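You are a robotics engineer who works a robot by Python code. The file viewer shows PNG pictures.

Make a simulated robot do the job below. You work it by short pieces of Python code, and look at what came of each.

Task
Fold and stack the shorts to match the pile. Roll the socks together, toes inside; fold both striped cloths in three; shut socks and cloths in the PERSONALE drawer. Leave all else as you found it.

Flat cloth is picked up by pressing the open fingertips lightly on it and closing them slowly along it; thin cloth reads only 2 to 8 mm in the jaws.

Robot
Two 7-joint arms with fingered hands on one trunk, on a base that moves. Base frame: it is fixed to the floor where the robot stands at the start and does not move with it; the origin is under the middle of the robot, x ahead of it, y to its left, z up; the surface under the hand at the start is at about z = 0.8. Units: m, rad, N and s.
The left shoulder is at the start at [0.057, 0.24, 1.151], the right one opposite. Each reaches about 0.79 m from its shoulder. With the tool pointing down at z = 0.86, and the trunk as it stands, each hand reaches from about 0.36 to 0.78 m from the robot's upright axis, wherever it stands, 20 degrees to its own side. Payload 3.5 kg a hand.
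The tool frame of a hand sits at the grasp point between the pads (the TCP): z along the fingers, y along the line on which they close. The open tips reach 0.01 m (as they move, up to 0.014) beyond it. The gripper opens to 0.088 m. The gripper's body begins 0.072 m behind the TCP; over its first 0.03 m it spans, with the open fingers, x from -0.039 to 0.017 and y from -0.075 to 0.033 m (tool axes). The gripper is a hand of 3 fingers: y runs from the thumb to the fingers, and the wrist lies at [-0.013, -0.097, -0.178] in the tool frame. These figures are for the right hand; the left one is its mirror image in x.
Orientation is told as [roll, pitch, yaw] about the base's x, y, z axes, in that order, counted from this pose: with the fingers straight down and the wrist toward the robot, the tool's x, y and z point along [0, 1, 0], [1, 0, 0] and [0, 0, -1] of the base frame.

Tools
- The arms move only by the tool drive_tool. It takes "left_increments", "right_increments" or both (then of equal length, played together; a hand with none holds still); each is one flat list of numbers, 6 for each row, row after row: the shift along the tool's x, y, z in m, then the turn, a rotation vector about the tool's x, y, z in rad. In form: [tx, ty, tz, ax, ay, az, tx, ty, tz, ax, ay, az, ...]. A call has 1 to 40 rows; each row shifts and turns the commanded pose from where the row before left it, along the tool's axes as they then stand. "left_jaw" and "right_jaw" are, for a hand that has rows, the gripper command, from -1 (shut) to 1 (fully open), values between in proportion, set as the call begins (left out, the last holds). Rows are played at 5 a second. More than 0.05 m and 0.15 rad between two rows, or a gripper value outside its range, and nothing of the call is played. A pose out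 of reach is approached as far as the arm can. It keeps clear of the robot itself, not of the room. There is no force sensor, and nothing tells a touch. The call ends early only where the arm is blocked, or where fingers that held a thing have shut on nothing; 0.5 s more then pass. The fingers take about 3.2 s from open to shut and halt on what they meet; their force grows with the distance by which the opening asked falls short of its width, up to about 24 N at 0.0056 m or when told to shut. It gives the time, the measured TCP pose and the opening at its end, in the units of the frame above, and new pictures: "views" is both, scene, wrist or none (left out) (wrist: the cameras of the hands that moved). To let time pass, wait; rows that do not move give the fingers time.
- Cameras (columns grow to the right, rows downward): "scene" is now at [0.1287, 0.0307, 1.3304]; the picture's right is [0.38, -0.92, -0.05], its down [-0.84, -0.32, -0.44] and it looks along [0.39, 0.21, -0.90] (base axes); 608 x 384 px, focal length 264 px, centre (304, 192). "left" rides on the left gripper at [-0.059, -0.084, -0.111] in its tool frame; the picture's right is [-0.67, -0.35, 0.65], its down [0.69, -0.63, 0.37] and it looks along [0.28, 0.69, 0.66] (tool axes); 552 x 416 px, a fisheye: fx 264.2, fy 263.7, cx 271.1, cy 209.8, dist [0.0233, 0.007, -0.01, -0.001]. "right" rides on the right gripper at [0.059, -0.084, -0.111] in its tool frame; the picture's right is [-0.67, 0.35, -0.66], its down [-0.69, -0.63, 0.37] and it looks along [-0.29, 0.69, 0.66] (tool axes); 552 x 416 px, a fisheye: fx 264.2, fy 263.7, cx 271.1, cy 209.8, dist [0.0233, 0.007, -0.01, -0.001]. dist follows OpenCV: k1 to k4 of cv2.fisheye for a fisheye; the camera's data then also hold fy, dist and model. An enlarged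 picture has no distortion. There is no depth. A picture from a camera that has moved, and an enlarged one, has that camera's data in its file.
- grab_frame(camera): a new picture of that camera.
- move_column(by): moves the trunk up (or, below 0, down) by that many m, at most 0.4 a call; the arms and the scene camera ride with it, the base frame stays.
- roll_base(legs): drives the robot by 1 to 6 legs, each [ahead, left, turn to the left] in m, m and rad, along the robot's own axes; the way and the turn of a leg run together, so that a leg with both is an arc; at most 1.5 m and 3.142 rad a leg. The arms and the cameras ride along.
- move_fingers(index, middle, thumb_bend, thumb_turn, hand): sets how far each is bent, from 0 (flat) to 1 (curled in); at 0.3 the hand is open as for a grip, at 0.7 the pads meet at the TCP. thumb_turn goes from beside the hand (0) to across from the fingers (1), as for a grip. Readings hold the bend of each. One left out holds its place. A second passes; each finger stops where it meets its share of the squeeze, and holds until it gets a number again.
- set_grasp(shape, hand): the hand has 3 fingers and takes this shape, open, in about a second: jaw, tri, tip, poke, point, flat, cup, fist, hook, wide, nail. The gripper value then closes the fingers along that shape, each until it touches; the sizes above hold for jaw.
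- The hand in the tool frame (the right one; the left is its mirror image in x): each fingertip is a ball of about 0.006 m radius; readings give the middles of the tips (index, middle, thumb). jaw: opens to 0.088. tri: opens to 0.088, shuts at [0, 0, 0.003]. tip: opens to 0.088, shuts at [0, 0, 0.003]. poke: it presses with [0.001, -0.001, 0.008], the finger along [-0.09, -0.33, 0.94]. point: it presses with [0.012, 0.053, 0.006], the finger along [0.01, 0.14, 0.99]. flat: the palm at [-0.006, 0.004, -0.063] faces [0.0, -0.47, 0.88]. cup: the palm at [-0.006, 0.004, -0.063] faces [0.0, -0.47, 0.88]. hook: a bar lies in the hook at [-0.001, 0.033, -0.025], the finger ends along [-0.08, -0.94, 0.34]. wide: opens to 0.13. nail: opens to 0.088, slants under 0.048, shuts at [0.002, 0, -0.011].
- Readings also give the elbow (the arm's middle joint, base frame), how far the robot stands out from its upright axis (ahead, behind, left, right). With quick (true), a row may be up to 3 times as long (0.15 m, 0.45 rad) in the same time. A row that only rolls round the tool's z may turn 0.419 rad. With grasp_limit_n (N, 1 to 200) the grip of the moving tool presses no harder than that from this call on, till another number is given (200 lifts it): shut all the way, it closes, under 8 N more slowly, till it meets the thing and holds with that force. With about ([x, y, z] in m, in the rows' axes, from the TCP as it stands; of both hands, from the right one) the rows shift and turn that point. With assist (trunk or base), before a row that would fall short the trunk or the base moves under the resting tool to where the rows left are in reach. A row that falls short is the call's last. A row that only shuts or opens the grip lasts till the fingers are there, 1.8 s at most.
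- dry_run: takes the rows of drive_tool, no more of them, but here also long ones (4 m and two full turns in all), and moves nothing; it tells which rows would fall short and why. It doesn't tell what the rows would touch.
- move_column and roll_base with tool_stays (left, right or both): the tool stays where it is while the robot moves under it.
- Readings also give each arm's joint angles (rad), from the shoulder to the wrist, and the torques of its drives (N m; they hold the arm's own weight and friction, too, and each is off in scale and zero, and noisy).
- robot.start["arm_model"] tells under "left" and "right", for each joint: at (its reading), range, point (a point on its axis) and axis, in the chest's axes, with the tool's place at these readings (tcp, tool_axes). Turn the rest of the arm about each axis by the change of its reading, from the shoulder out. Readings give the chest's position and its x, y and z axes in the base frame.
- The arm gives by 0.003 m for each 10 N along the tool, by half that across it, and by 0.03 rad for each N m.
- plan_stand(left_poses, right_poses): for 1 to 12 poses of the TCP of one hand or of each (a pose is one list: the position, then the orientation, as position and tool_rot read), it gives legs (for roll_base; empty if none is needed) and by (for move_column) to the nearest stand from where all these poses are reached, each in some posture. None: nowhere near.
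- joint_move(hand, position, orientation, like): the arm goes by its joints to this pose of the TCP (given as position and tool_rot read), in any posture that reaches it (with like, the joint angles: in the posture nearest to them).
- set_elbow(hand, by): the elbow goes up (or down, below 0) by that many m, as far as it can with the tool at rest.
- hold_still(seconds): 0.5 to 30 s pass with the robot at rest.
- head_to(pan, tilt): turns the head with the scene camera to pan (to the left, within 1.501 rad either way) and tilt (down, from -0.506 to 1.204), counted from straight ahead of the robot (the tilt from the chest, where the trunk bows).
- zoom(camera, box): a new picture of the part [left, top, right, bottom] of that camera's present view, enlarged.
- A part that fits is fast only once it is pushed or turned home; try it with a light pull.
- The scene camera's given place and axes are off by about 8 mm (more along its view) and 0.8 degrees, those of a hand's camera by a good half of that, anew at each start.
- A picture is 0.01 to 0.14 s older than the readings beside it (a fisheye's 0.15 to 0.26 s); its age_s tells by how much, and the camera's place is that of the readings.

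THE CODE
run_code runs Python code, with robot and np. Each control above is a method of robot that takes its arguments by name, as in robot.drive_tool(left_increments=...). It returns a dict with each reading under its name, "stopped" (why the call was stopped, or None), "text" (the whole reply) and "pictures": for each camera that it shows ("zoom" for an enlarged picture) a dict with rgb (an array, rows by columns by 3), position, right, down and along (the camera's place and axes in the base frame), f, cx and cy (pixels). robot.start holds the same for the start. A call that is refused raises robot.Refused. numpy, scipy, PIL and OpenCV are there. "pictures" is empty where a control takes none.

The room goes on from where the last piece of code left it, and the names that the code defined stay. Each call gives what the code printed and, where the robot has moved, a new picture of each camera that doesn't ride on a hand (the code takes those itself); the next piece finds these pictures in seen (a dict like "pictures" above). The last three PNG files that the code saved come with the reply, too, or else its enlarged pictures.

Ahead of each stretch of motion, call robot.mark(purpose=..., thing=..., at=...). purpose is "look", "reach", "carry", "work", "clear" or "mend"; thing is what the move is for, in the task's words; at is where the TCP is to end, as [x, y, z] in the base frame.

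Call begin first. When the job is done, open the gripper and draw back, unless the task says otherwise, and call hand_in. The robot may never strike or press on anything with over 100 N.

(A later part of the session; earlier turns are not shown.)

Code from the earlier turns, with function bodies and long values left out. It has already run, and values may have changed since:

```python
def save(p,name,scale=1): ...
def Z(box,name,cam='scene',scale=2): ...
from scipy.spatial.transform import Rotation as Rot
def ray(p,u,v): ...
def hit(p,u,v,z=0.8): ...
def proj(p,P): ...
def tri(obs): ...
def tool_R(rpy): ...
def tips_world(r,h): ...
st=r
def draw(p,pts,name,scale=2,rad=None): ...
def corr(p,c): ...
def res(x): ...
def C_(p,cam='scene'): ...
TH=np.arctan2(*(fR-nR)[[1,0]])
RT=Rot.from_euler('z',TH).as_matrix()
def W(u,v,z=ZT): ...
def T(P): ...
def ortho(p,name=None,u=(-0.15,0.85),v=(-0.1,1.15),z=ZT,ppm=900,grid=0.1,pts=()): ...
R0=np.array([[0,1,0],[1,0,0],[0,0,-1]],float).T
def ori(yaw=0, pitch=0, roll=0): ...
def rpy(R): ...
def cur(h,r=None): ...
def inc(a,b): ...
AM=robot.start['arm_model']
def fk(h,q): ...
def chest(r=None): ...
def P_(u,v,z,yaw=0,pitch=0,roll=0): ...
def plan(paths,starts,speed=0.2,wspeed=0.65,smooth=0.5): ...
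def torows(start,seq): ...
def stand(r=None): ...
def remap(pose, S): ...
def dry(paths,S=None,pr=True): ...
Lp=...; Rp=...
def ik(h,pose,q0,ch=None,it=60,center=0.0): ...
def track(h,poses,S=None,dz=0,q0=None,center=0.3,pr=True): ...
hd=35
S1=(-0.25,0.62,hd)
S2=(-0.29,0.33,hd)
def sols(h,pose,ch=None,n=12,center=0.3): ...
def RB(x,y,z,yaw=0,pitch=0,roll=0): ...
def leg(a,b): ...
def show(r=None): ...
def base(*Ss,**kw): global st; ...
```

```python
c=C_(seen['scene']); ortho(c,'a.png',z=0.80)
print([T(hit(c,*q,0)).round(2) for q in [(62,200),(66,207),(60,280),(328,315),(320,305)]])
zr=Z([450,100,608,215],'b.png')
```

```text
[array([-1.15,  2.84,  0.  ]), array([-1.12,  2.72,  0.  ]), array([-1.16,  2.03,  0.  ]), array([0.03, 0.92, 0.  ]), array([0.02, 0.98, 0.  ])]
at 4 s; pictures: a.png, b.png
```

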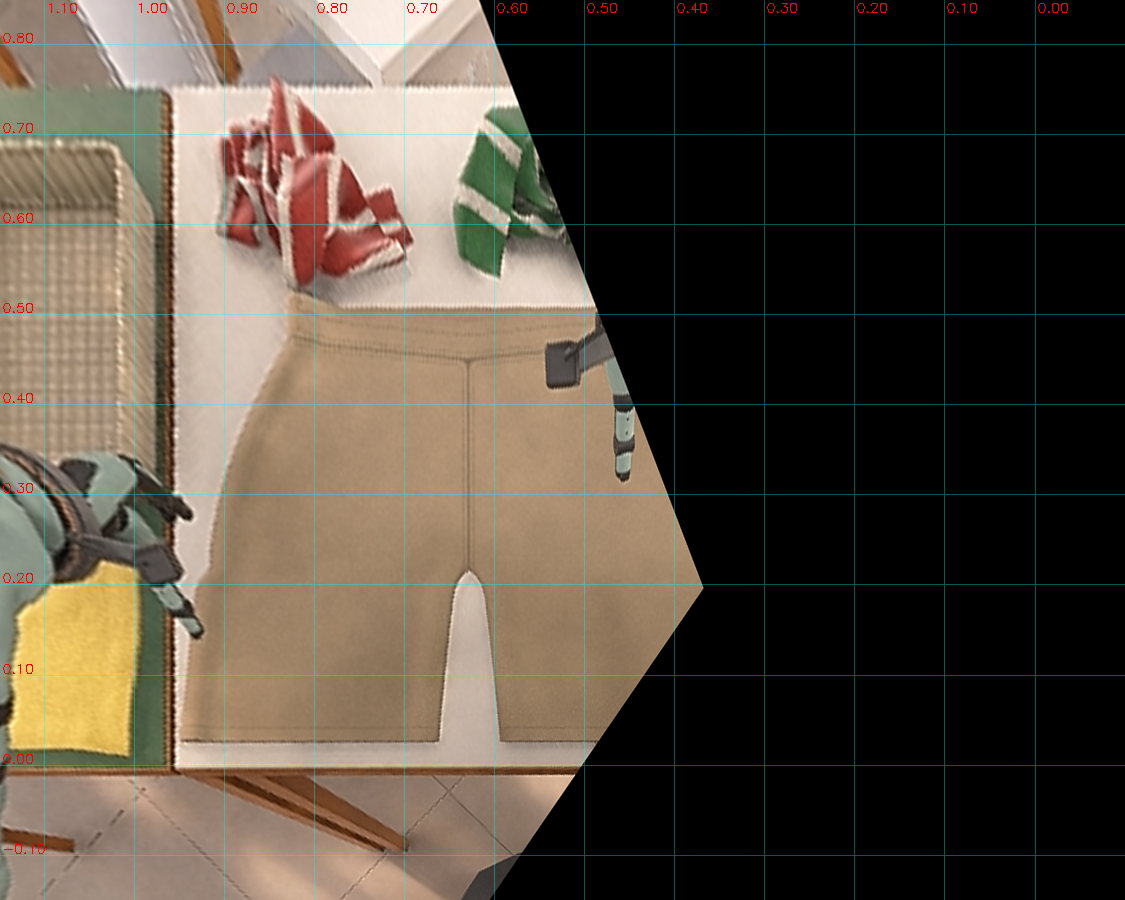

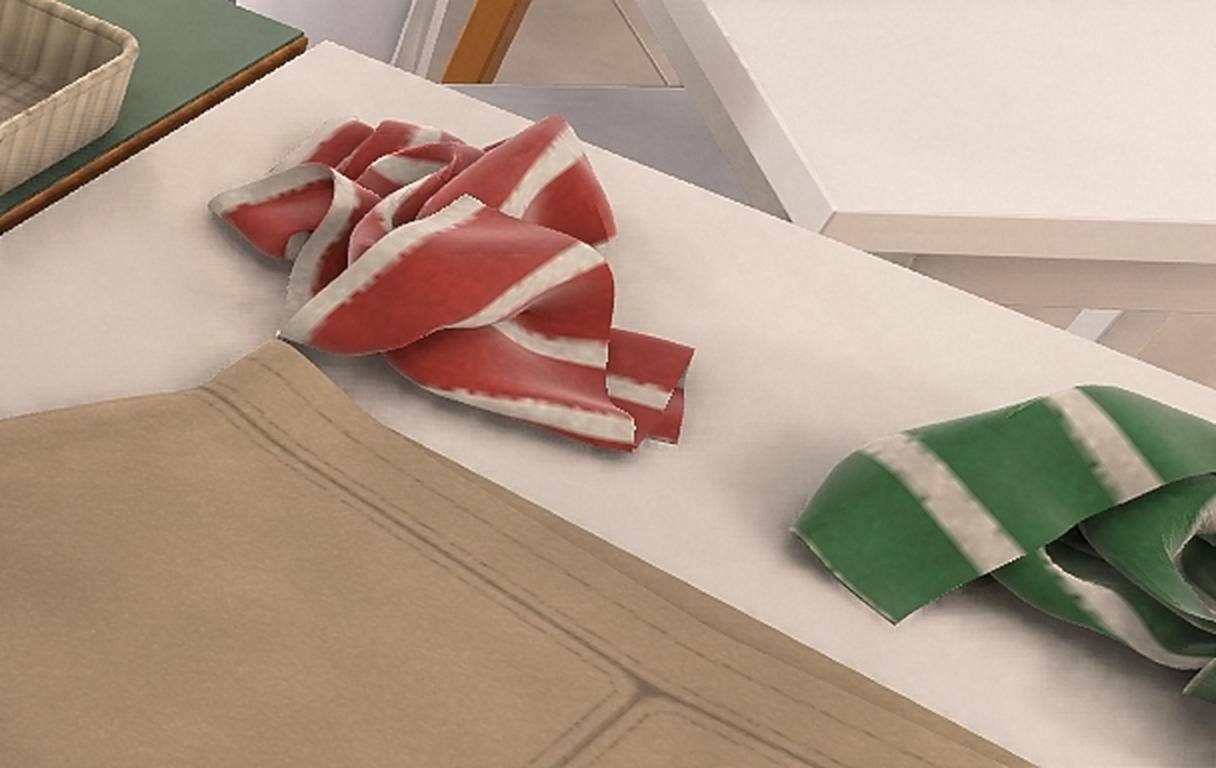

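```python
cA=c; czr=C_(zr)
base((-0.255,0.62,35))
st=robot.head_to(pan=-0.25,tilt=0.95)
c=C_(st['pictures']['scene']); ortho(c,'a.png',z=0.80)
for y in (55,65,75):
    print(y); track('right',[P_(0.46,0.81,0.95,y),P_(0.46,0.81,0.806,y)],q0=[1.0,0.53,-0.68,1.08,1.21,-1.09,0.28]) if False else None
    for z in (0.95,0.806):
        q,e,er,pts=ik('right',P_(0.46,0.81,z,y),[1.0,0.53,-0.68,1.08,1.21,-1.09,0.28],center=0.3); print(q.round(2),round(e,4),round(er,3),T(pts[3]).round(2))
```

```text
l [-0.0646  1.1487  0.9323] ypr [35.1 -0.  -0.3] w 0.0876 q [ 0.35  1.04 -0.07  2.2   1.36 -1.78  1.22]
r [0.2165 0.8852 0.933 ] ypr [34.9 -0.2 -0.2] w 0.0876 q [ 1.89  0.74 -1.82  1.82 -2.46  1.24 -1.76]
stand [-0.256  0.62  34.994] chest [-0.245  0.63   1.154] t 5.7 stopped None
55
[ 1.18  0.68 -0.48  0.99  1.38 -1.39  0.34] 0.0 0.0 [0.22 0.52 1.07]
[ 1.06  0.49 -0.39  0.7   1.17 -1.05  0.  ] 0.0 0.0 [0.19 0.54 1.02]
65
[ 1.19  0.63 -0.36  0.89  1.44 -1.46  0.07] 0.0 0.0 [0.22 0.53 1.07]
[ 1.11  0.43 -0.2   0.53  1.21 -1.12 -0.34] 0.0 0.0 [0.19 0.56 1.03]
75
[ 1.23  0.56 -0.21  0.75  1.46 -1.55 -0.18] 0.0 0.0 [0.22 0.55 1.08]
[ 1.25  0.38  0.08  0.24  1.13 -1.15 -0.73] 0.003 0.005 [0.2  0.59 1.06]
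at 7 s; pictures: scene, a.png
```

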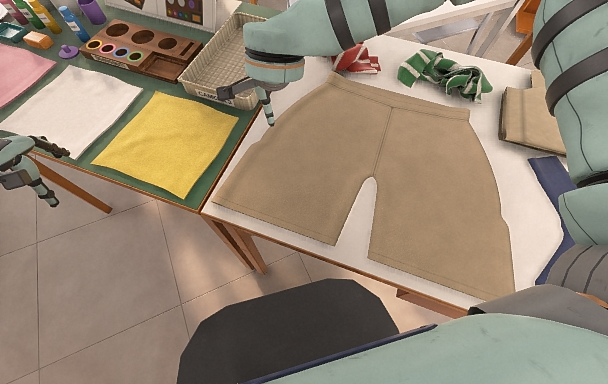

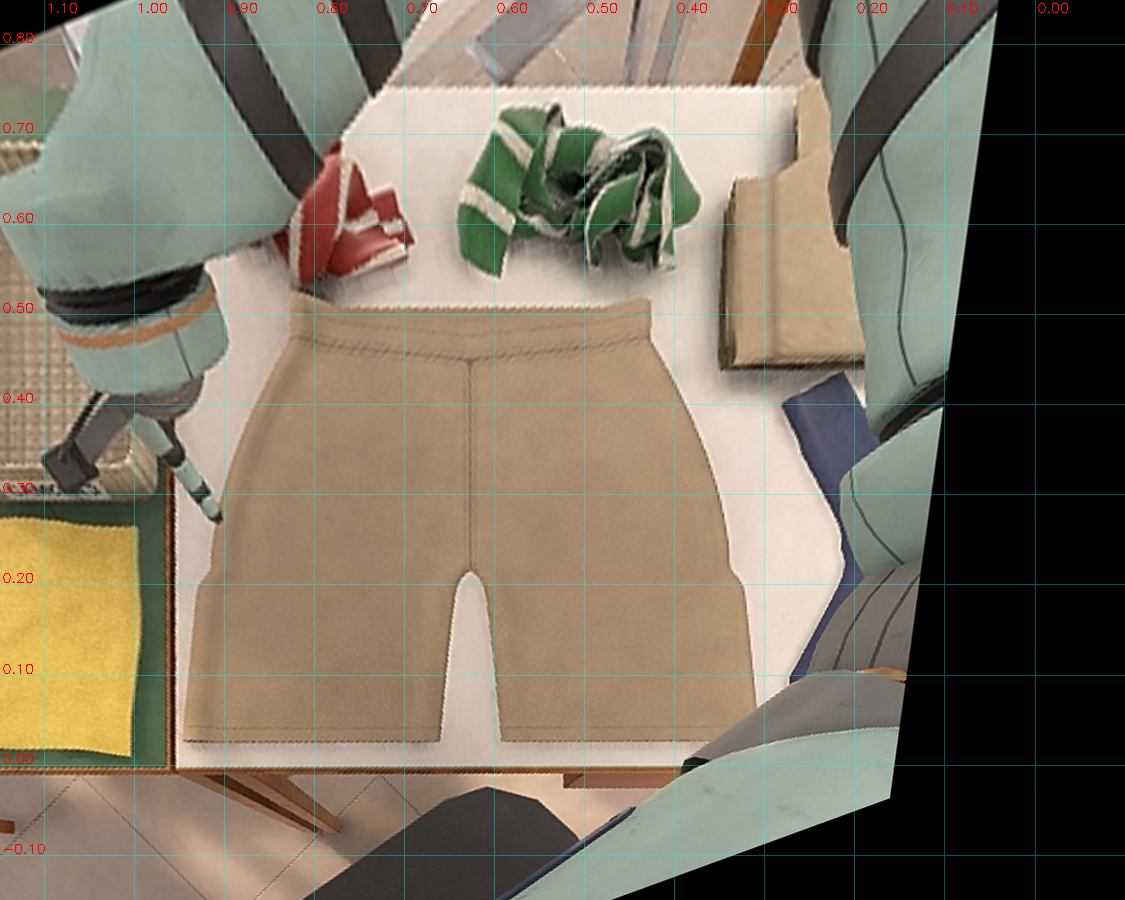

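```python
tgt=P_(0.45,0.81,0.95,60)
qg,e,er,pts=ik('right',tgt,[1.0,0.53,-0.68,1.08,1.21,-1.09,0.28],center=0.3)
qa=np.array(st['right_joint angles']); cp,cR=chest()
for s in np.linspace(0,1,11):
    p,R,pts,_=fk('right',qa+(qg-qa)*s); print(T(cp+cR@p).round(3),T(cp+cR@(p+R@[0.059,-0.084,-0.111])).round(3),T(cp+cR@(p+R@[0,0.05,0])).round(3))
```

```text
[0.215 0.882 0.936] [0.112 0.882 1.047] [0.256 0.91  0.936]
[0.152 0.927 0.949] [0.111 0.914 1.094] [0.194 0.95  0.934]
[0.111 0.979 1.004] [0.139 0.936 1.146] [0.146 0.998 0.974]
[0.115 1.023 1.087] [0.193 0.941 1.187] [0.135 1.043 1.046]
[0.173 1.046 1.169] [0.261 0.928 1.202] [0.175 1.071 1.126]
[0.271 1.037 1.219] [0.323 0.9   1.186] [0.259 1.072 1.185]
[0.379 1.    1.218] [0.365 0.866 1.149] [0.362 1.043 1.199]
[0.465 0.945 1.166] [0.38  0.835 1.106] [0.454 0.993 1.163]
[0.504 0.888 1.085] [0.374 0.81  1.073] [0.506 0.937 1.091]
[0.493 0.842 1.004] [0.363 0.789 1.059] [0.51  0.888 1.011]
[0.45 0.81 0.95] [0.357 0.767 1.061] [0.475 0.853 0.95 ]
at 7 s; pictures: none, as the robot has not moved
```

```python
robot.mark(purpose='reach',thing='shorts',at=[float(x) for x in tgt[0]])
st=robot.joint_move(hand='right',position=[float(x) for x in tgt[0]],orientation=[float(x) for x in rpy(tgt[1])],like=[float(x) for x in qg]); show()
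S1=tuple(stand()); S2=(-0.274,0.273,45)
Lp=[P_(0.055,0.91,0.87,-65),P_(0.055,0.91,0.806,-65),P_(0.085,0.80,0.97,-70),P_(0.032,0.50,0.97,-60),P_(0.045,0.345,0.83,-85,-20)]
Rp=[P_(0.46,0.81,0.87,60),P_(0.46,0.81,0.806,60),P_(0.485,0.74,0.89,60,15),P_(0.435,0.52,0.89,70,15),P_(0.47,0.45,0.82,80,35)]
dry({'left':Lp,'right':Rp},[S1,S1,S1,S2,S2])
track('left',Lp,[S1,S1,S1,S2,S2]);track('right',Rp,[S1,S1,S1,S2,S2]);
```

```text
l [-0.0639  1.1468  0.9332] ypr [35.1 -0.  -0.2] w 0.0876 q [ 0.35  1.04 -0.07  2.2   1.36 -1.78  1.22]
r [0.4502 0.8101 0.9505] ypr [59.9 -0.   0.1] w 0.0878 q [ 1.16  0.7  -0.46  1.05  1.44 -1.43  0.28]
stand [-0.256  0.62  34.879] chest [-0.244  0.628  1.155] t 12.4 stopped None
every row is in reach
l [ 1.    0.8  -0.93  1.82  1.96 -1.36 -0.34] err 0.000 0.000 elbow [-0.22  0.79  1.03] wrist [0.06 0.77 1.05]
l [ 0.87  0.71 -0.91  1.71  1.84 -1.34 -0.46] err 0.000 0.000 elbow [-0.23  0.76  0.99] wrist [0.06 0.77 0.98]
l [ 1.34  0.62 -1.02  1.86  2.03 -1.39 -0.02] err 0.000 0.000 elbow [-0.13  0.79  1.1 ] wrist [0.13 0.68 1.15]
l [ 1.35  0.6  -1.03  1.86  2.01 -1.38 -0.  ] err 0.000 0.000 elbow [-0.12  0.79  1.1 ] wrist [0.14 0.67 1.15]
l [ 1.41 -0.03 -1.38  1.46  1.79 -1.5  -0.1 ] err 0.000 0.000 elbow [0.01 0.66 1.06] wrist [0.23 0.47 1.03]
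r [ 1.09  0.55 -0.35  0.84  1.26 -1.26  0.04] err 0.000 0.000 elbow [0.38 0.38 1.03] wrist [0.53 0.63 1.05]
r [ 1.07  0.44 -0.24  0.63  1.15 -1.1  -0.18] err 0.000 0.000 elbow [0.36 0.4  1.02] wrist [0.53 0.63 0.98]
r [ 0.82  0.66 -0.09  1.12  1.34 -1.15 -0.16] err 0.000 0.000 elbow [0.39 0.3  0.99] wrist [0.57 0.53 1.04]
r [ 0.82  0.66 -0.09  1.13  1.34 -1.15 -0.16] err 0.000 0.000 elbow [0.39 0.3  0.99] wrist [0.57 0.53 1.04]
r [ 0.86  0.45  0.86  0.62  1.47 -1.45 -1.18] err 0.000 0.000 elbow [0.37 0.33 0.98] wrist [0.63 0.42 0.91]
at 12 s; pictures: scene
```

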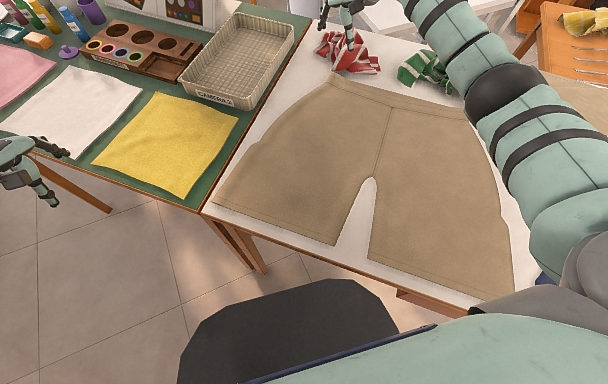

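```python
CMD={}
def jw(w): return float(np.clip(-1+2*w/0.088,-1,1))
def play(seqs,starts,lj=None,rj=None,quiet=False,**kw):
    global st
    rows={h:torows(starts[h],seqs[h]) for h in seqs}; n=len(next(iter(rows.values())))
    nch=int(np.ceil(n/40)); per=int(np.ceil(n/nch))
    for i in range(0,n,per):
        a={h+'_increments':[float(x) for x in np.ravel(rows[h][i:i+per])] for h in rows}
        if lj is not None and 'left' in rows: a['left_jaw']=lj
        if rj is not None and 'right' in rows: a['right_jaw']=rj
        st=robot.drive_tool(**a,**kw)
        extra=[l for l in st['text'].split('\n') if any(k in l for k in('short','block','stopped','nothing','backed','moved'))]
        if extra: print('!!',extra)
        if st['stopped']: break
    for h in seqs: CMD[h]=seqs[h][-1]
    if not quiet:
        show()
        print('err',{h[0]:(RT.T@(cur(h)[0]-CMD[h][0])*1000).round(1) for h in seqs})
    return st
def go(L=None,R=None,speed=0.2,wspeed=0.65,smooth=0.5,lj=None,rj=None,cmd=False,quiet=False,**kw):
    paths={}
    if L is not None: paths['left']=L
    if R is not None: paths['right']=R
    starts={h:(CMD[h] if cmd else cur(h)) for h in paths}
    return play(plan(paths,starts,speed,wspeed,smooth),starts,lj,rj,quiet,**kw)
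def mark(p,thing,pose):
    robot.mark(purpose=p,thing=thing,at=[float(x) for x in (pose[0] if isinstance(pose,tuple) else pose)])
def cam(name,fn=None,tips=True,scale=2):
    p=C_(robot.grab_frame(camera=name)['pictures'][name],name)
    if fn: save(p,fn,scale)
    return p
gL=P_(0.055,0.909,0.83,-65); gR=P_(0.46,0.81,0.83,60)
mark('reach','shorts',gL)
go([P_(0.04,0.94,0.88,-55),gL],[P_(0.457,0.81,0.88,60),gR],lj=jw(0.056),rj=jw(0.056))
print(st['left_fingertips'],st['right_fingertips'],st['left_bend'])
cl=cam('left','l.png');cr=cam('right','r.png')
for h in('left','right'): print(T(tips_world(st,h)))
```

```text
l [0.054  0.9086 0.8315] ypr [-64.9  -0.2   0.1] w 0.0586 q [ 0.71  0.53 -0.59  1.78  1.81 -1.75 -0.29]
r [0.461  0.8097 0.8297] ypr [59.9 -0.   0.1] w 0.0571 q [ 1.08  0.56 -0.48  0.77  1.32 -1.11 -0.03]
stand [-0.256  0.62  34.879] chest [-0.243  0.627  1.155] t 16.9 stopped None
err {'l': array([-1. , -0.4,  1.5]), 'r': array([ 1. , -0.3, -0.3])}
[[-0.0049, 0.0333, 0.003], [0.0089, 0.0335, 0.0026], [0.0003, -0.0345, 0.0024]] [[0.0052, 0.0333, 0.0037], [-0.0091, 0.0331, 0.003], [-0.0001, -0.0345, 0.0027]] [0.45, 0.45, 0.43, 0.99]
[[0.0637 0.8764 0.8284]
 [0.0762 0.8821 0.8288]
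 [0.0396 0.94   0.8292]]
[[0.4732 0.8411 0.826 ]
 [0.4855 0.8338 0.8267]
 [0.4438 0.7798 0.827 ]]
at 17 s; pictures: scene, l.png, r.png
```

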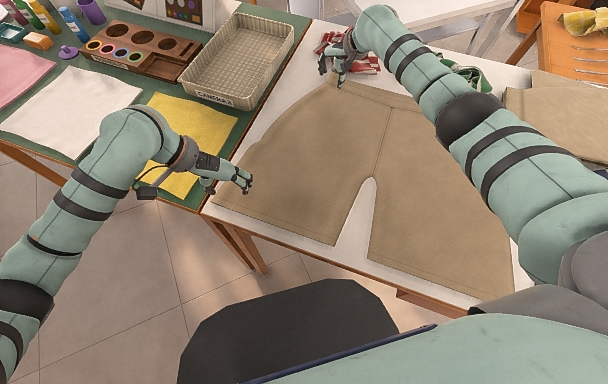

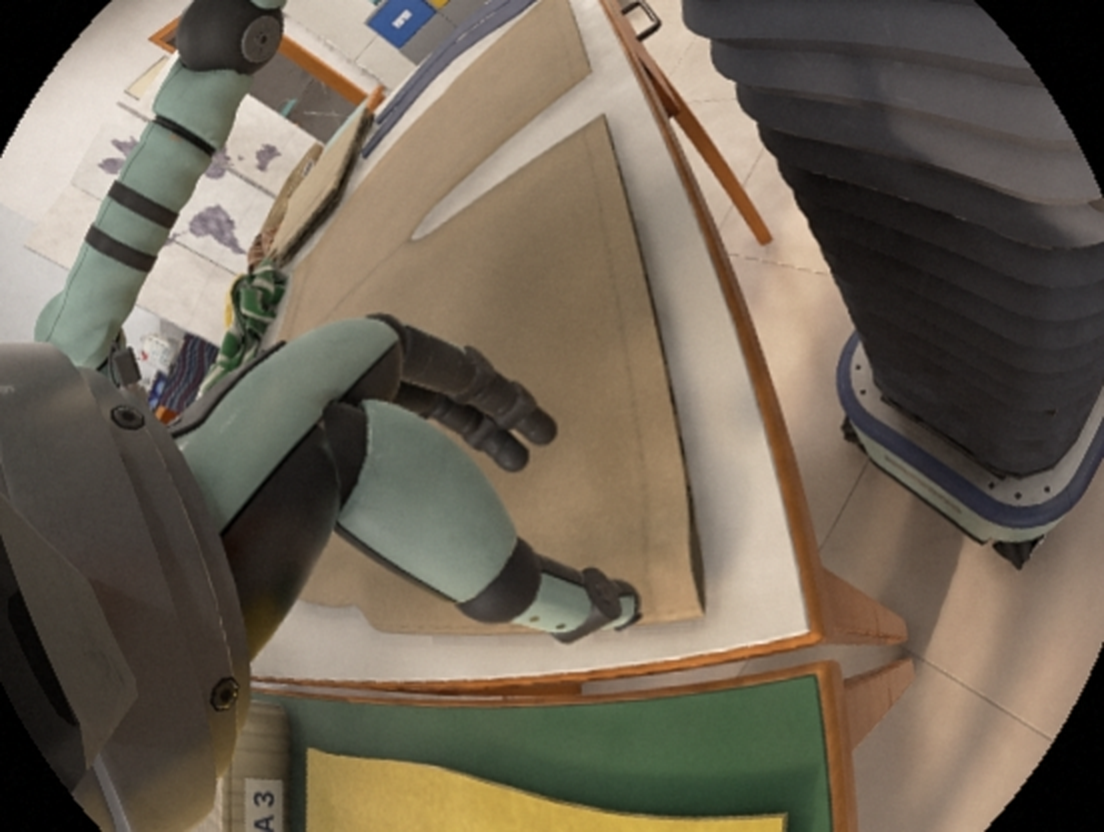

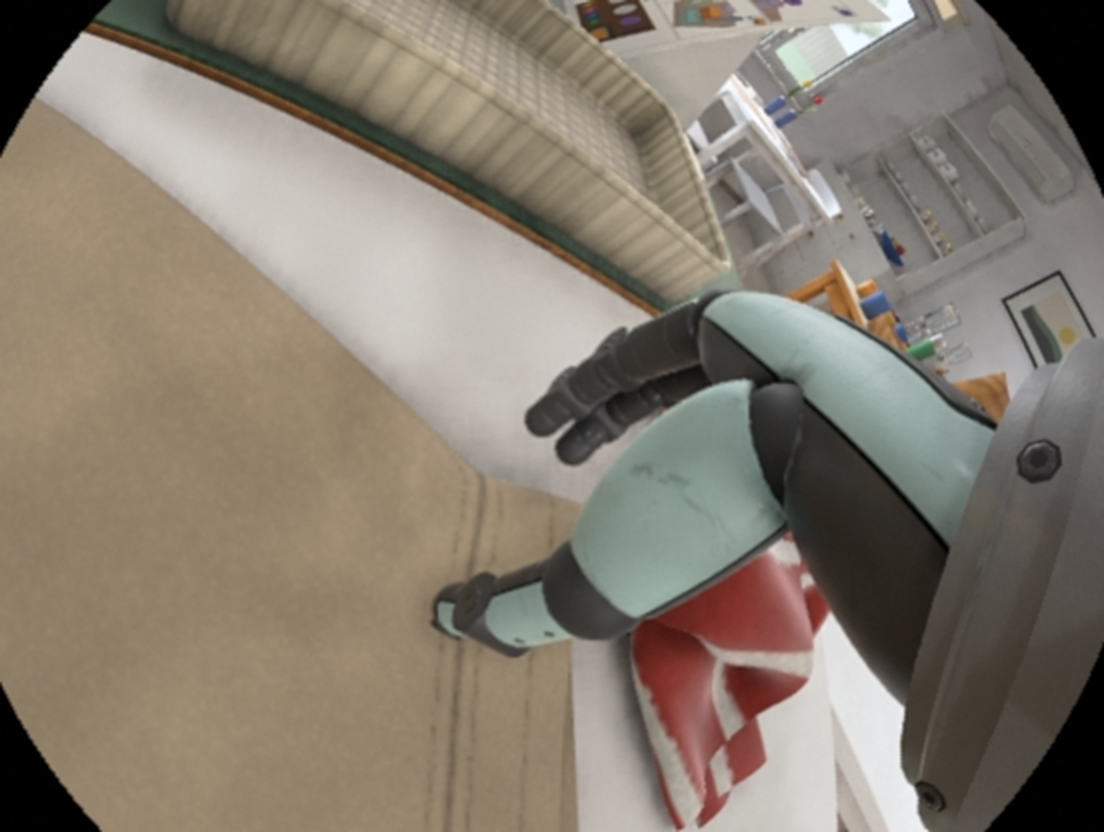

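```python
def CZ(box,name,cam_='scene',scale=2): return C_(Z(box,name,cam_,scale),cam_)
def toRobot(P):
    x,y,h=st['robot x, y, heading']; return Rot.from_euler('z',-h).apply(np.asarray(P)-[x,y,0])
print([toRobot(hit(cl,a/2,b/2,z)).round(3) for a,b,z in [(845,437,0),(1020,566,0),(838,380,.2),(1030,528,.2)]])
za_=CZ([180,160,282,224],'a.png'); zb_=CZ([300,250,440,370],'b.png','left'); zc_=CZ([290,45,392,109],'c.png')
```

```text
[array([ 0.212, -0.207,  0.   ]), array([0.208, 0.186, 0.   ]), array([ 0.18 , -0.194,  0.2  ]), array([0.198, 0.162, 0.2  ])]
at 17 s; pictures: a.png, b.png, c.png
```

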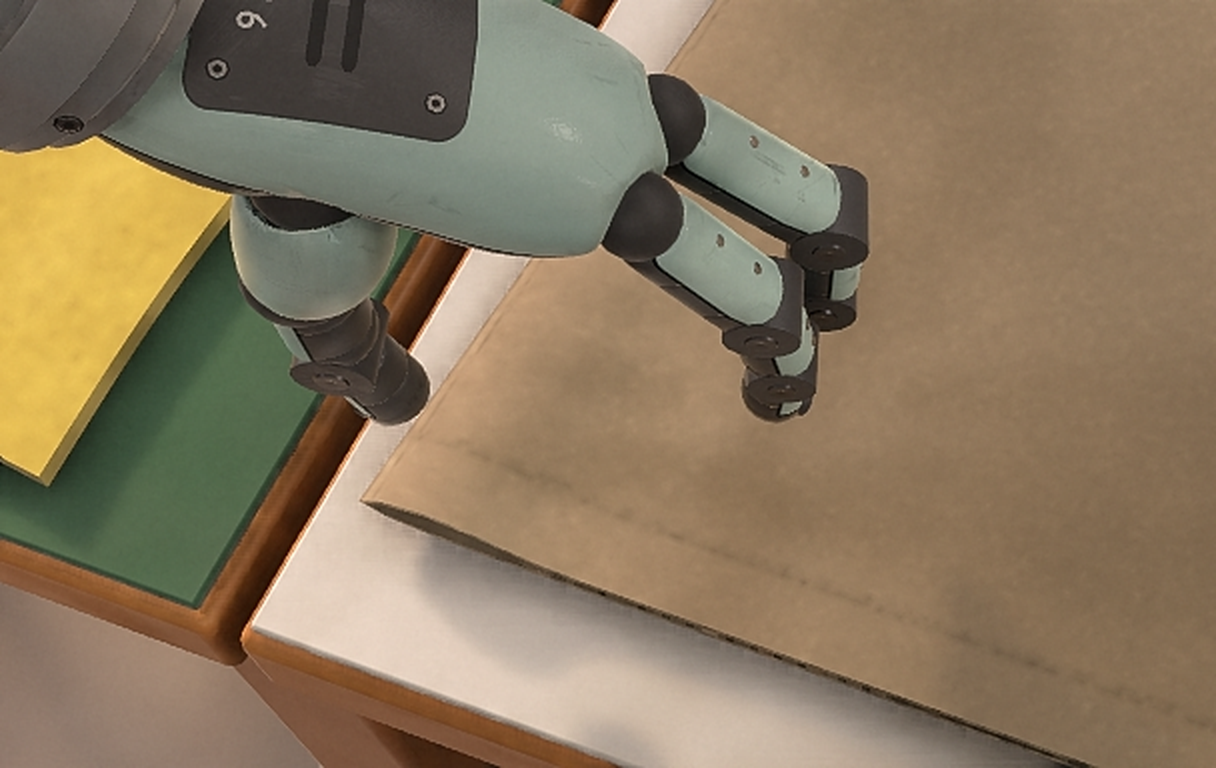

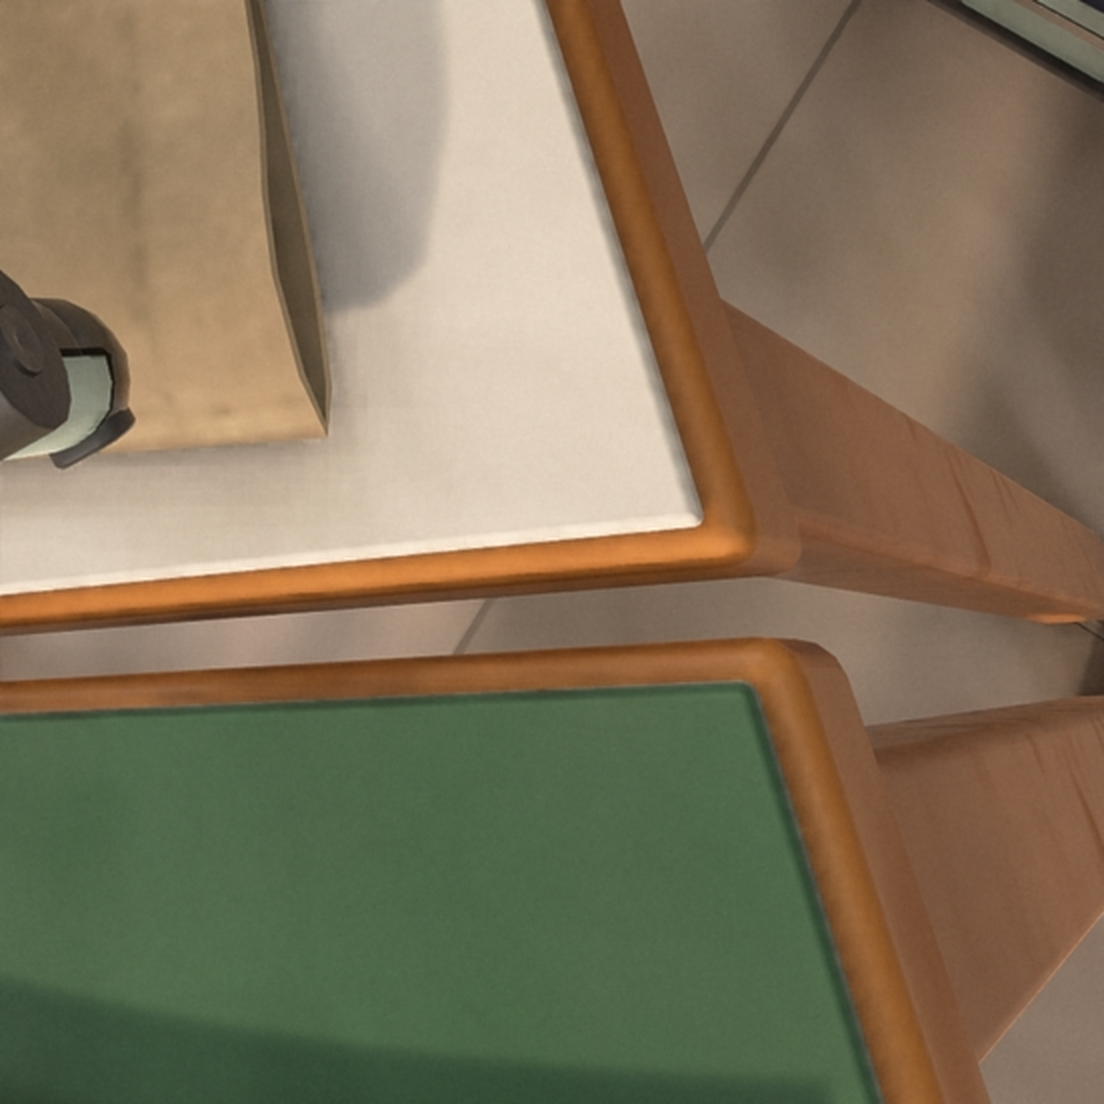

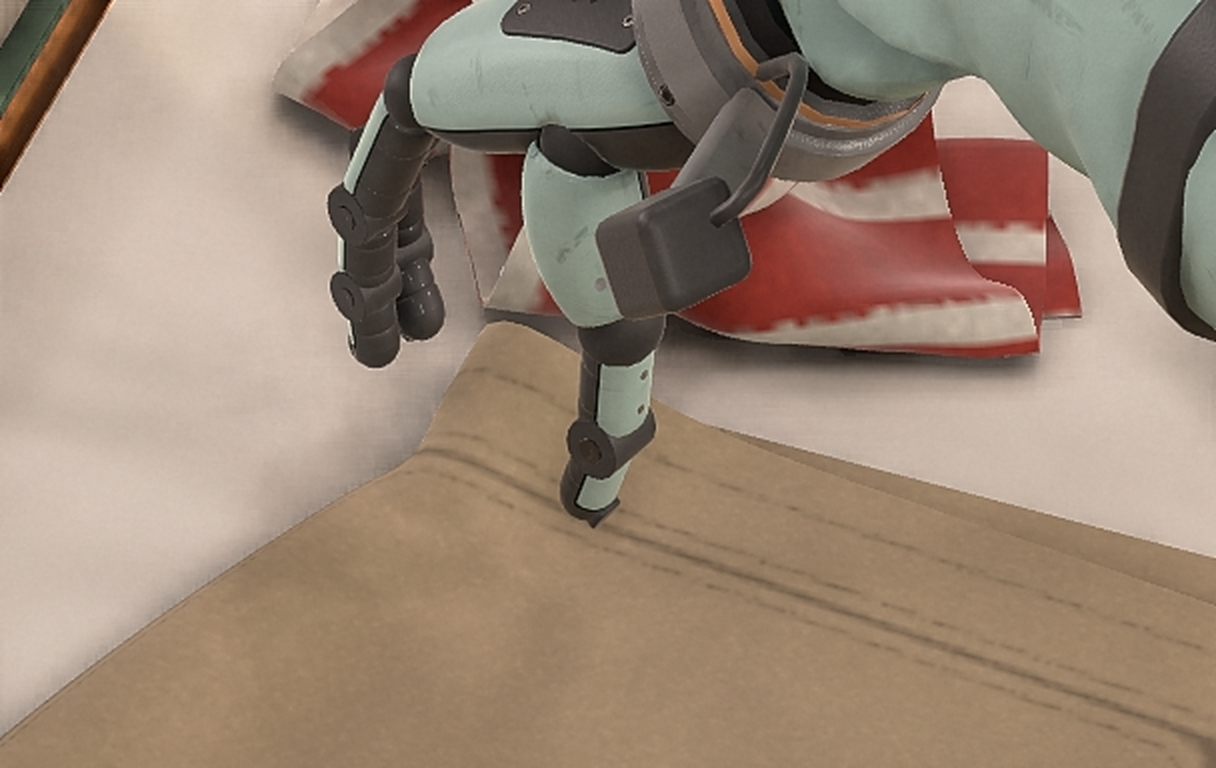

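```python
for a,b in [((252,626),(701,522)),((361,499),(327,436)),((199,604),(749,686))]:
    X,e=tri([(za_,a[0]/2,a[1]/2),(zb_,b[0]/2,b[1]/2)]); print(T(X),e)
print(proj(za_,tips_world(st,'left'))*2,proj(zc_,tips_world(st,'right'))*2)
X,e=tri([(zc_,418/2,456/2),(cr,483/2,473/2)]); print(T(X),e)
print(st['left_joint torques'],st['right_joint torques'])
```

```text
[-0.0025  0.953   0.8008] [np.float64(0.0002), np.float64(0.0002)]
[0.0245 0.9436 0.8078] [np.float64(0.0001), np.float64(0.0001)]
[-0.002   0.9644  0.8001] [np.float64(0.0), np.float64(0.0)]
[[770.6957 384.7173]
 [772.5814 315.537 ]
 [385.7444 382.5221]] [[374.1795 345.9328]
 [420.6372 317.8801]
 [589.8683 493.914 ]]
[0.4625 0.8256 0.8089] [np.float64(0.0007), np.float64(0.0007)]
[10.26, 2.69, 3.38, 3.99, 0.29, 0.26, -0.01] [15.27, 7.15, 3.91, 3.51, 0.06, 0.22, 0.15]
at 17 s; pictures: none, as the robot has not moved
```

```python
ZT=0.800
def force(h,r,r0):
    cp,cR=chest(r); p,R,pts,axs=fk(h,r[h+'_joint angles']); J=np.cross(axs,p-pts).T
    dt=np.array(r[h+'_joint torques'])-np.array(r0[h+'_joint torques'])
    return RT.T@(cR@np.linalg.lstsq(J.T,-dt,rcond=None)[0])
s0=st
go([P_(0.053,0.908,0.815,-65)],[P_(0.456,0.81,0.815,60)],speed=0.05,smooth=0.2)
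s1=st
print(st['left_fingertips'],st['right_fingertips'],force('left',st,s0),force('right',st,s0))
go([P_(0.053,0.908,0.809,-65)],[P_(0.456,0.81,0.809,60)],speed=0.03,smooth=0.2)
print(st['left_fingertips'],st['right_fingertips'],force('left',st,s1),force('right',st,s1))
cl=cam('left','l.png');cr=cam('right','r.png')
```

```text
l [0.053  0.9083 0.8153] ypr [-65.3   0.1  -0.1] w 0.0586 q [ 0.68  0.52 -0.59  1.74  1.78 -1.73 -0.34]
r [0.4556 0.8105 0.8148] ypr [59.9 -0.   0.1] w 0.0571 q [ 1.05  0.55 -0.48  0.77  1.3  -1.08 -0.04]
stand [-0.256  0.62  34.879] chest [-0.243  0.627  1.155] t 18.0 stopped None
err {'l': array([0. , 0.3, 0.3]), 'r': array([-0.4,  0.5, -0.2])}
[[-0.0049, 0.0333, 0.003], [0.0089, 0.0335, 0.0026], [0.0003, -0.0345, 0.0024]] [[0.0052, 0.0333, 0.0037], [-0.0091, 0.0331, 0.003], [-0.0001, -0.0345, 0.0027]] [ 0.1526 -0.0598 -1.2414] [-0.1968 -0.7603  0.1845]
l [0.0537 0.9064 0.8116] ypr [-65.2   0.4   0. ] w 0.0374 q [ 0.68  0.51 -0.59  1.74  1.78 -1.72 -0.36]
r [0.456  0.8098 0.8111] ypr [60.2 -0.1 -0.3] w 0.0574 q [ 1.06  0.54 -0.48  0.74  1.3  -1.07 -0.06]
stand [-0.256  0.62  34.879] chest [-0.244  0.626  1.155] t 19.1 stopped None
err {'l': array([ 0.7, -1.6,  2.6]), 'r': array([ 0. , -0.2,  2.1])}
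[[-0.0054, 0.0245, 0.0032], [0.0091, 0.0253, 0.0021], [-0.0008, -0.0219, 0.0015]] [[0.0052, 0.0333, 0.0037], [-0.0091, 0.0331, 0.003], [0.0003, -0.0336, 0.0029]] [ 2.4137 -2.1328  6.5942] [-0.5759 -0.0777  3.0184]
at 19 s; pictures: scene, l.png, r.png
```

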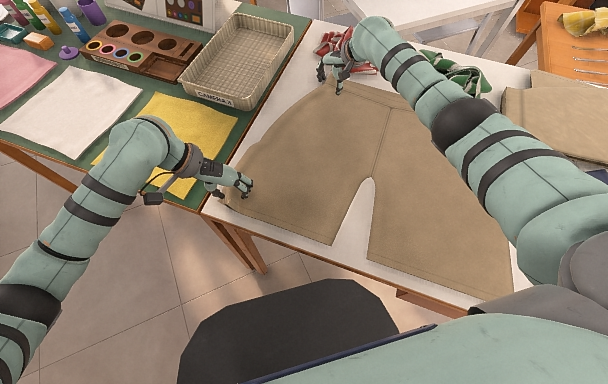

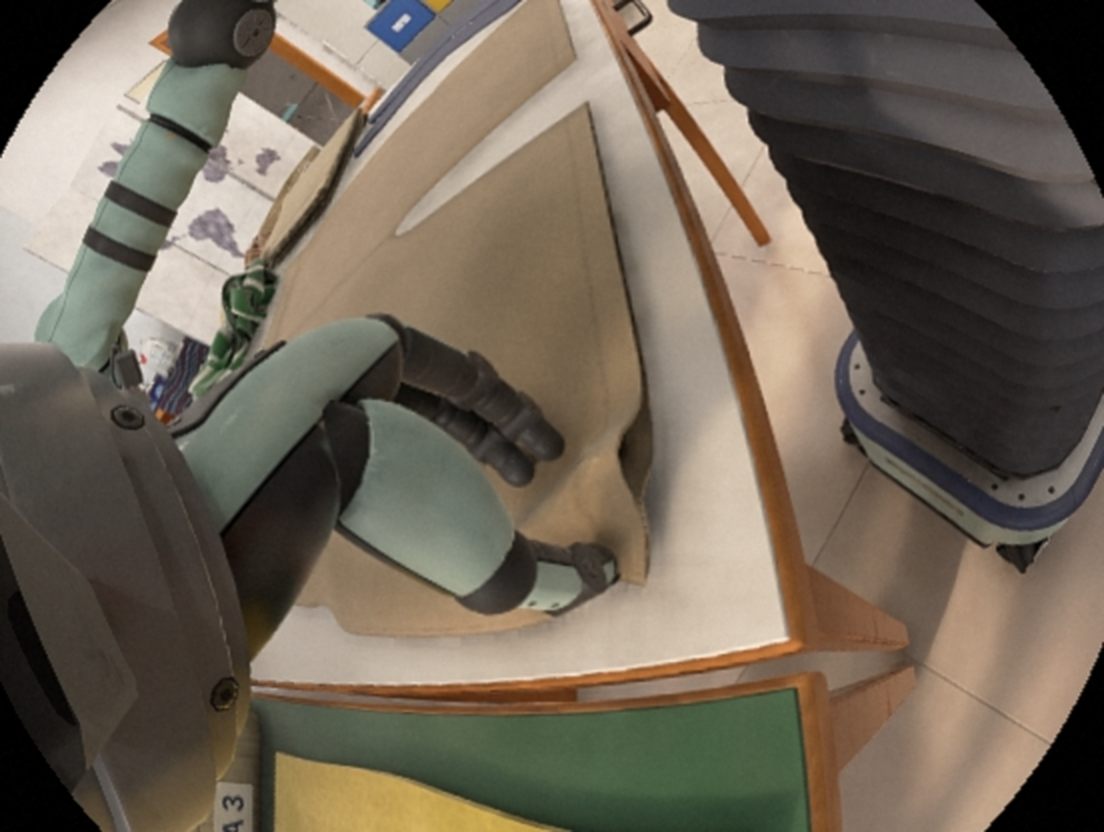

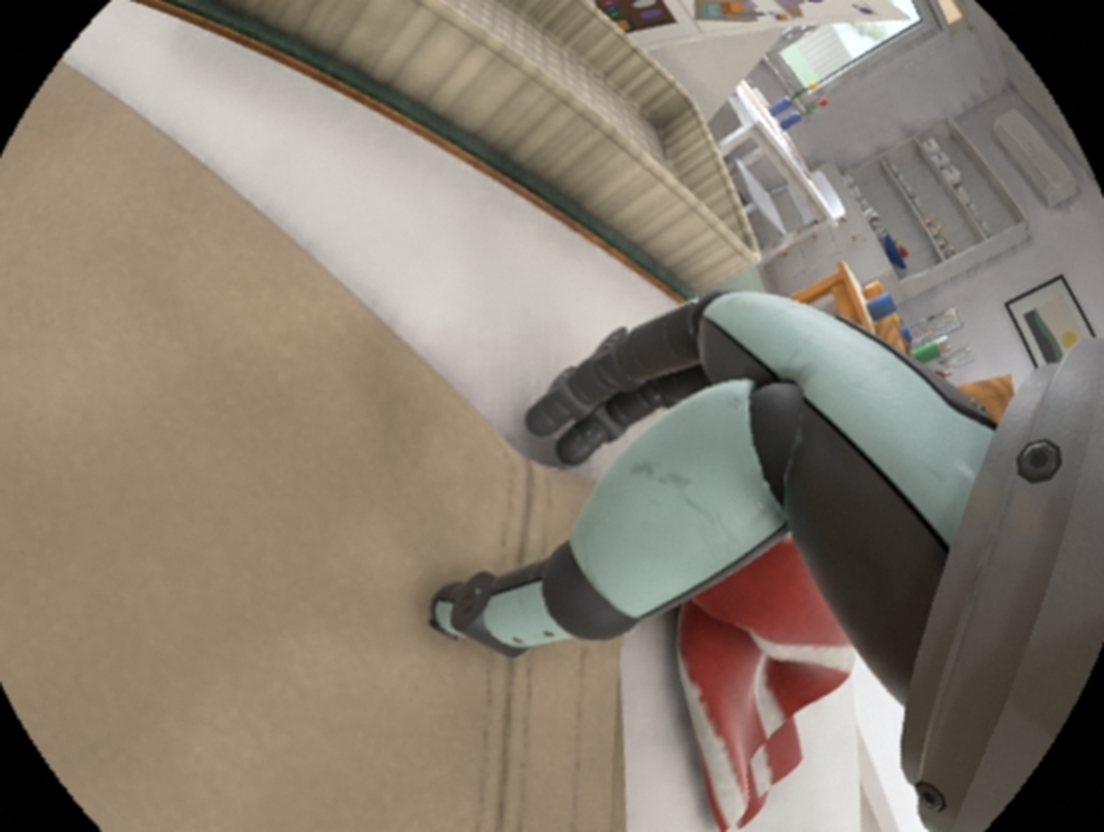

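```python
def sh(pose,x=0,y=0,z=0,dz=0): return (pose[0]+pose[1]@np.array([x,y,z])+[0,0,dz],pose[1])
mark('work','shorts',CMD['left'])
sL=[sh(CMD['left'],y=min(0.012,0.002*i),dz=min(0.001,0.0005*i)) for i in range(1,13)]
sR=[sh(CMD['right'],y=-min(0.022,0.0024*i)) for i in range(1,13)]
play({'left':sL,'right':sR},dict(CMD),lj=-1,rj=-1)
print(st['left_fingertips'],st['right_fingertips'],force('left',st,s1),force('right',st,s1))
cl=cam('left','l.png');cr=cam('right','r.png')
```

```text
l [0.0577 0.8966 0.8115] ypr [-65.3   0.2  -0. ] w 0.0065 q [ 0.68  0.48 -0.6   1.74  1.75 -1.73 -0.33]
r [0.4442 0.7912 0.8119] ypr [60.2 -0.1 -0.3] w 0.0 q [ 0.97  0.6  -0.48  0.93  1.29 -1.12  0.04]
stand [-0.256  0.62  34.879] chest [-0.245  0.627  1.154] t 22.1 stopped None
err {'l': array([-0.4, -0.5,  1.5]), 'r': array([-0.8,  0.2,  2.9])}
[[-0.0059, 0.0074, 0.0023], [0.0104, 0.0076, 0.0026], [-0.0021, -0.0051, -0.0005]] [[0.0053, 0.0009, 0.003], [-0.0092, 0.0019, 0.0045], [-0.0003, -0.0118, 0.0024]] [-0.3188  0.1605  6.3547] [-0.7304  2.096   4.9172]
at 22 s; pictures: scene, l.png, r.png
```

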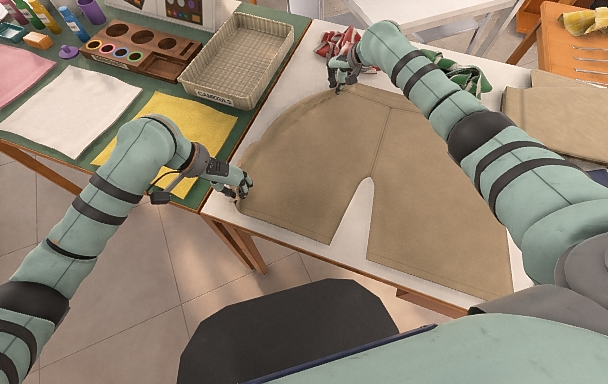

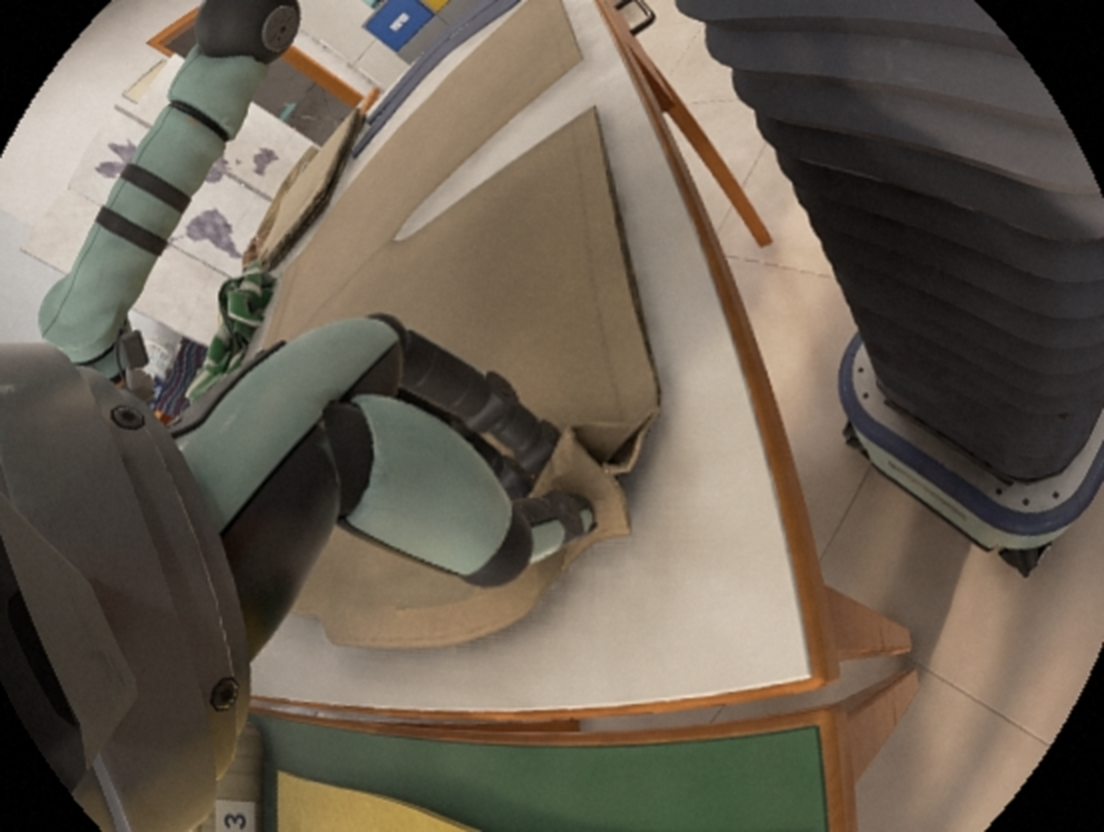

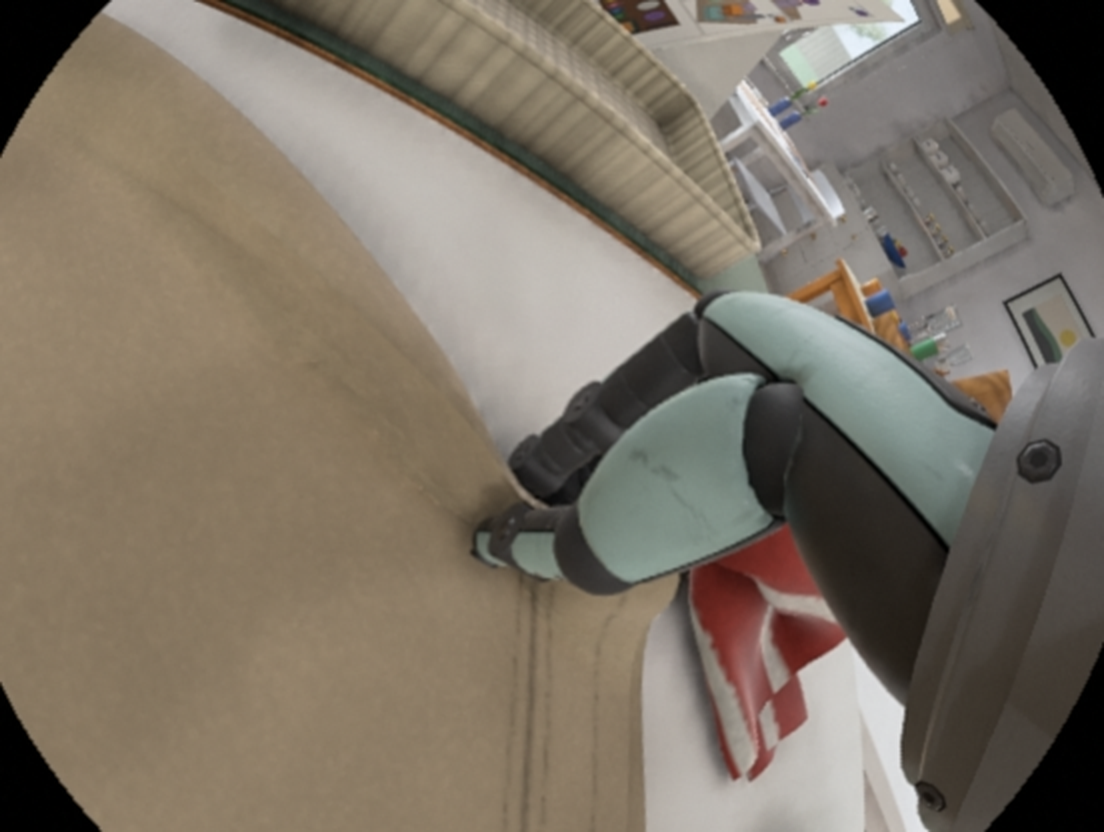

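```python
CZ([210,190,330,310],'a.png','right'); zc_=CZ([290,55,392,119],'b.png')
```

```text
at 22 s; pictures: a.png, b.png
```

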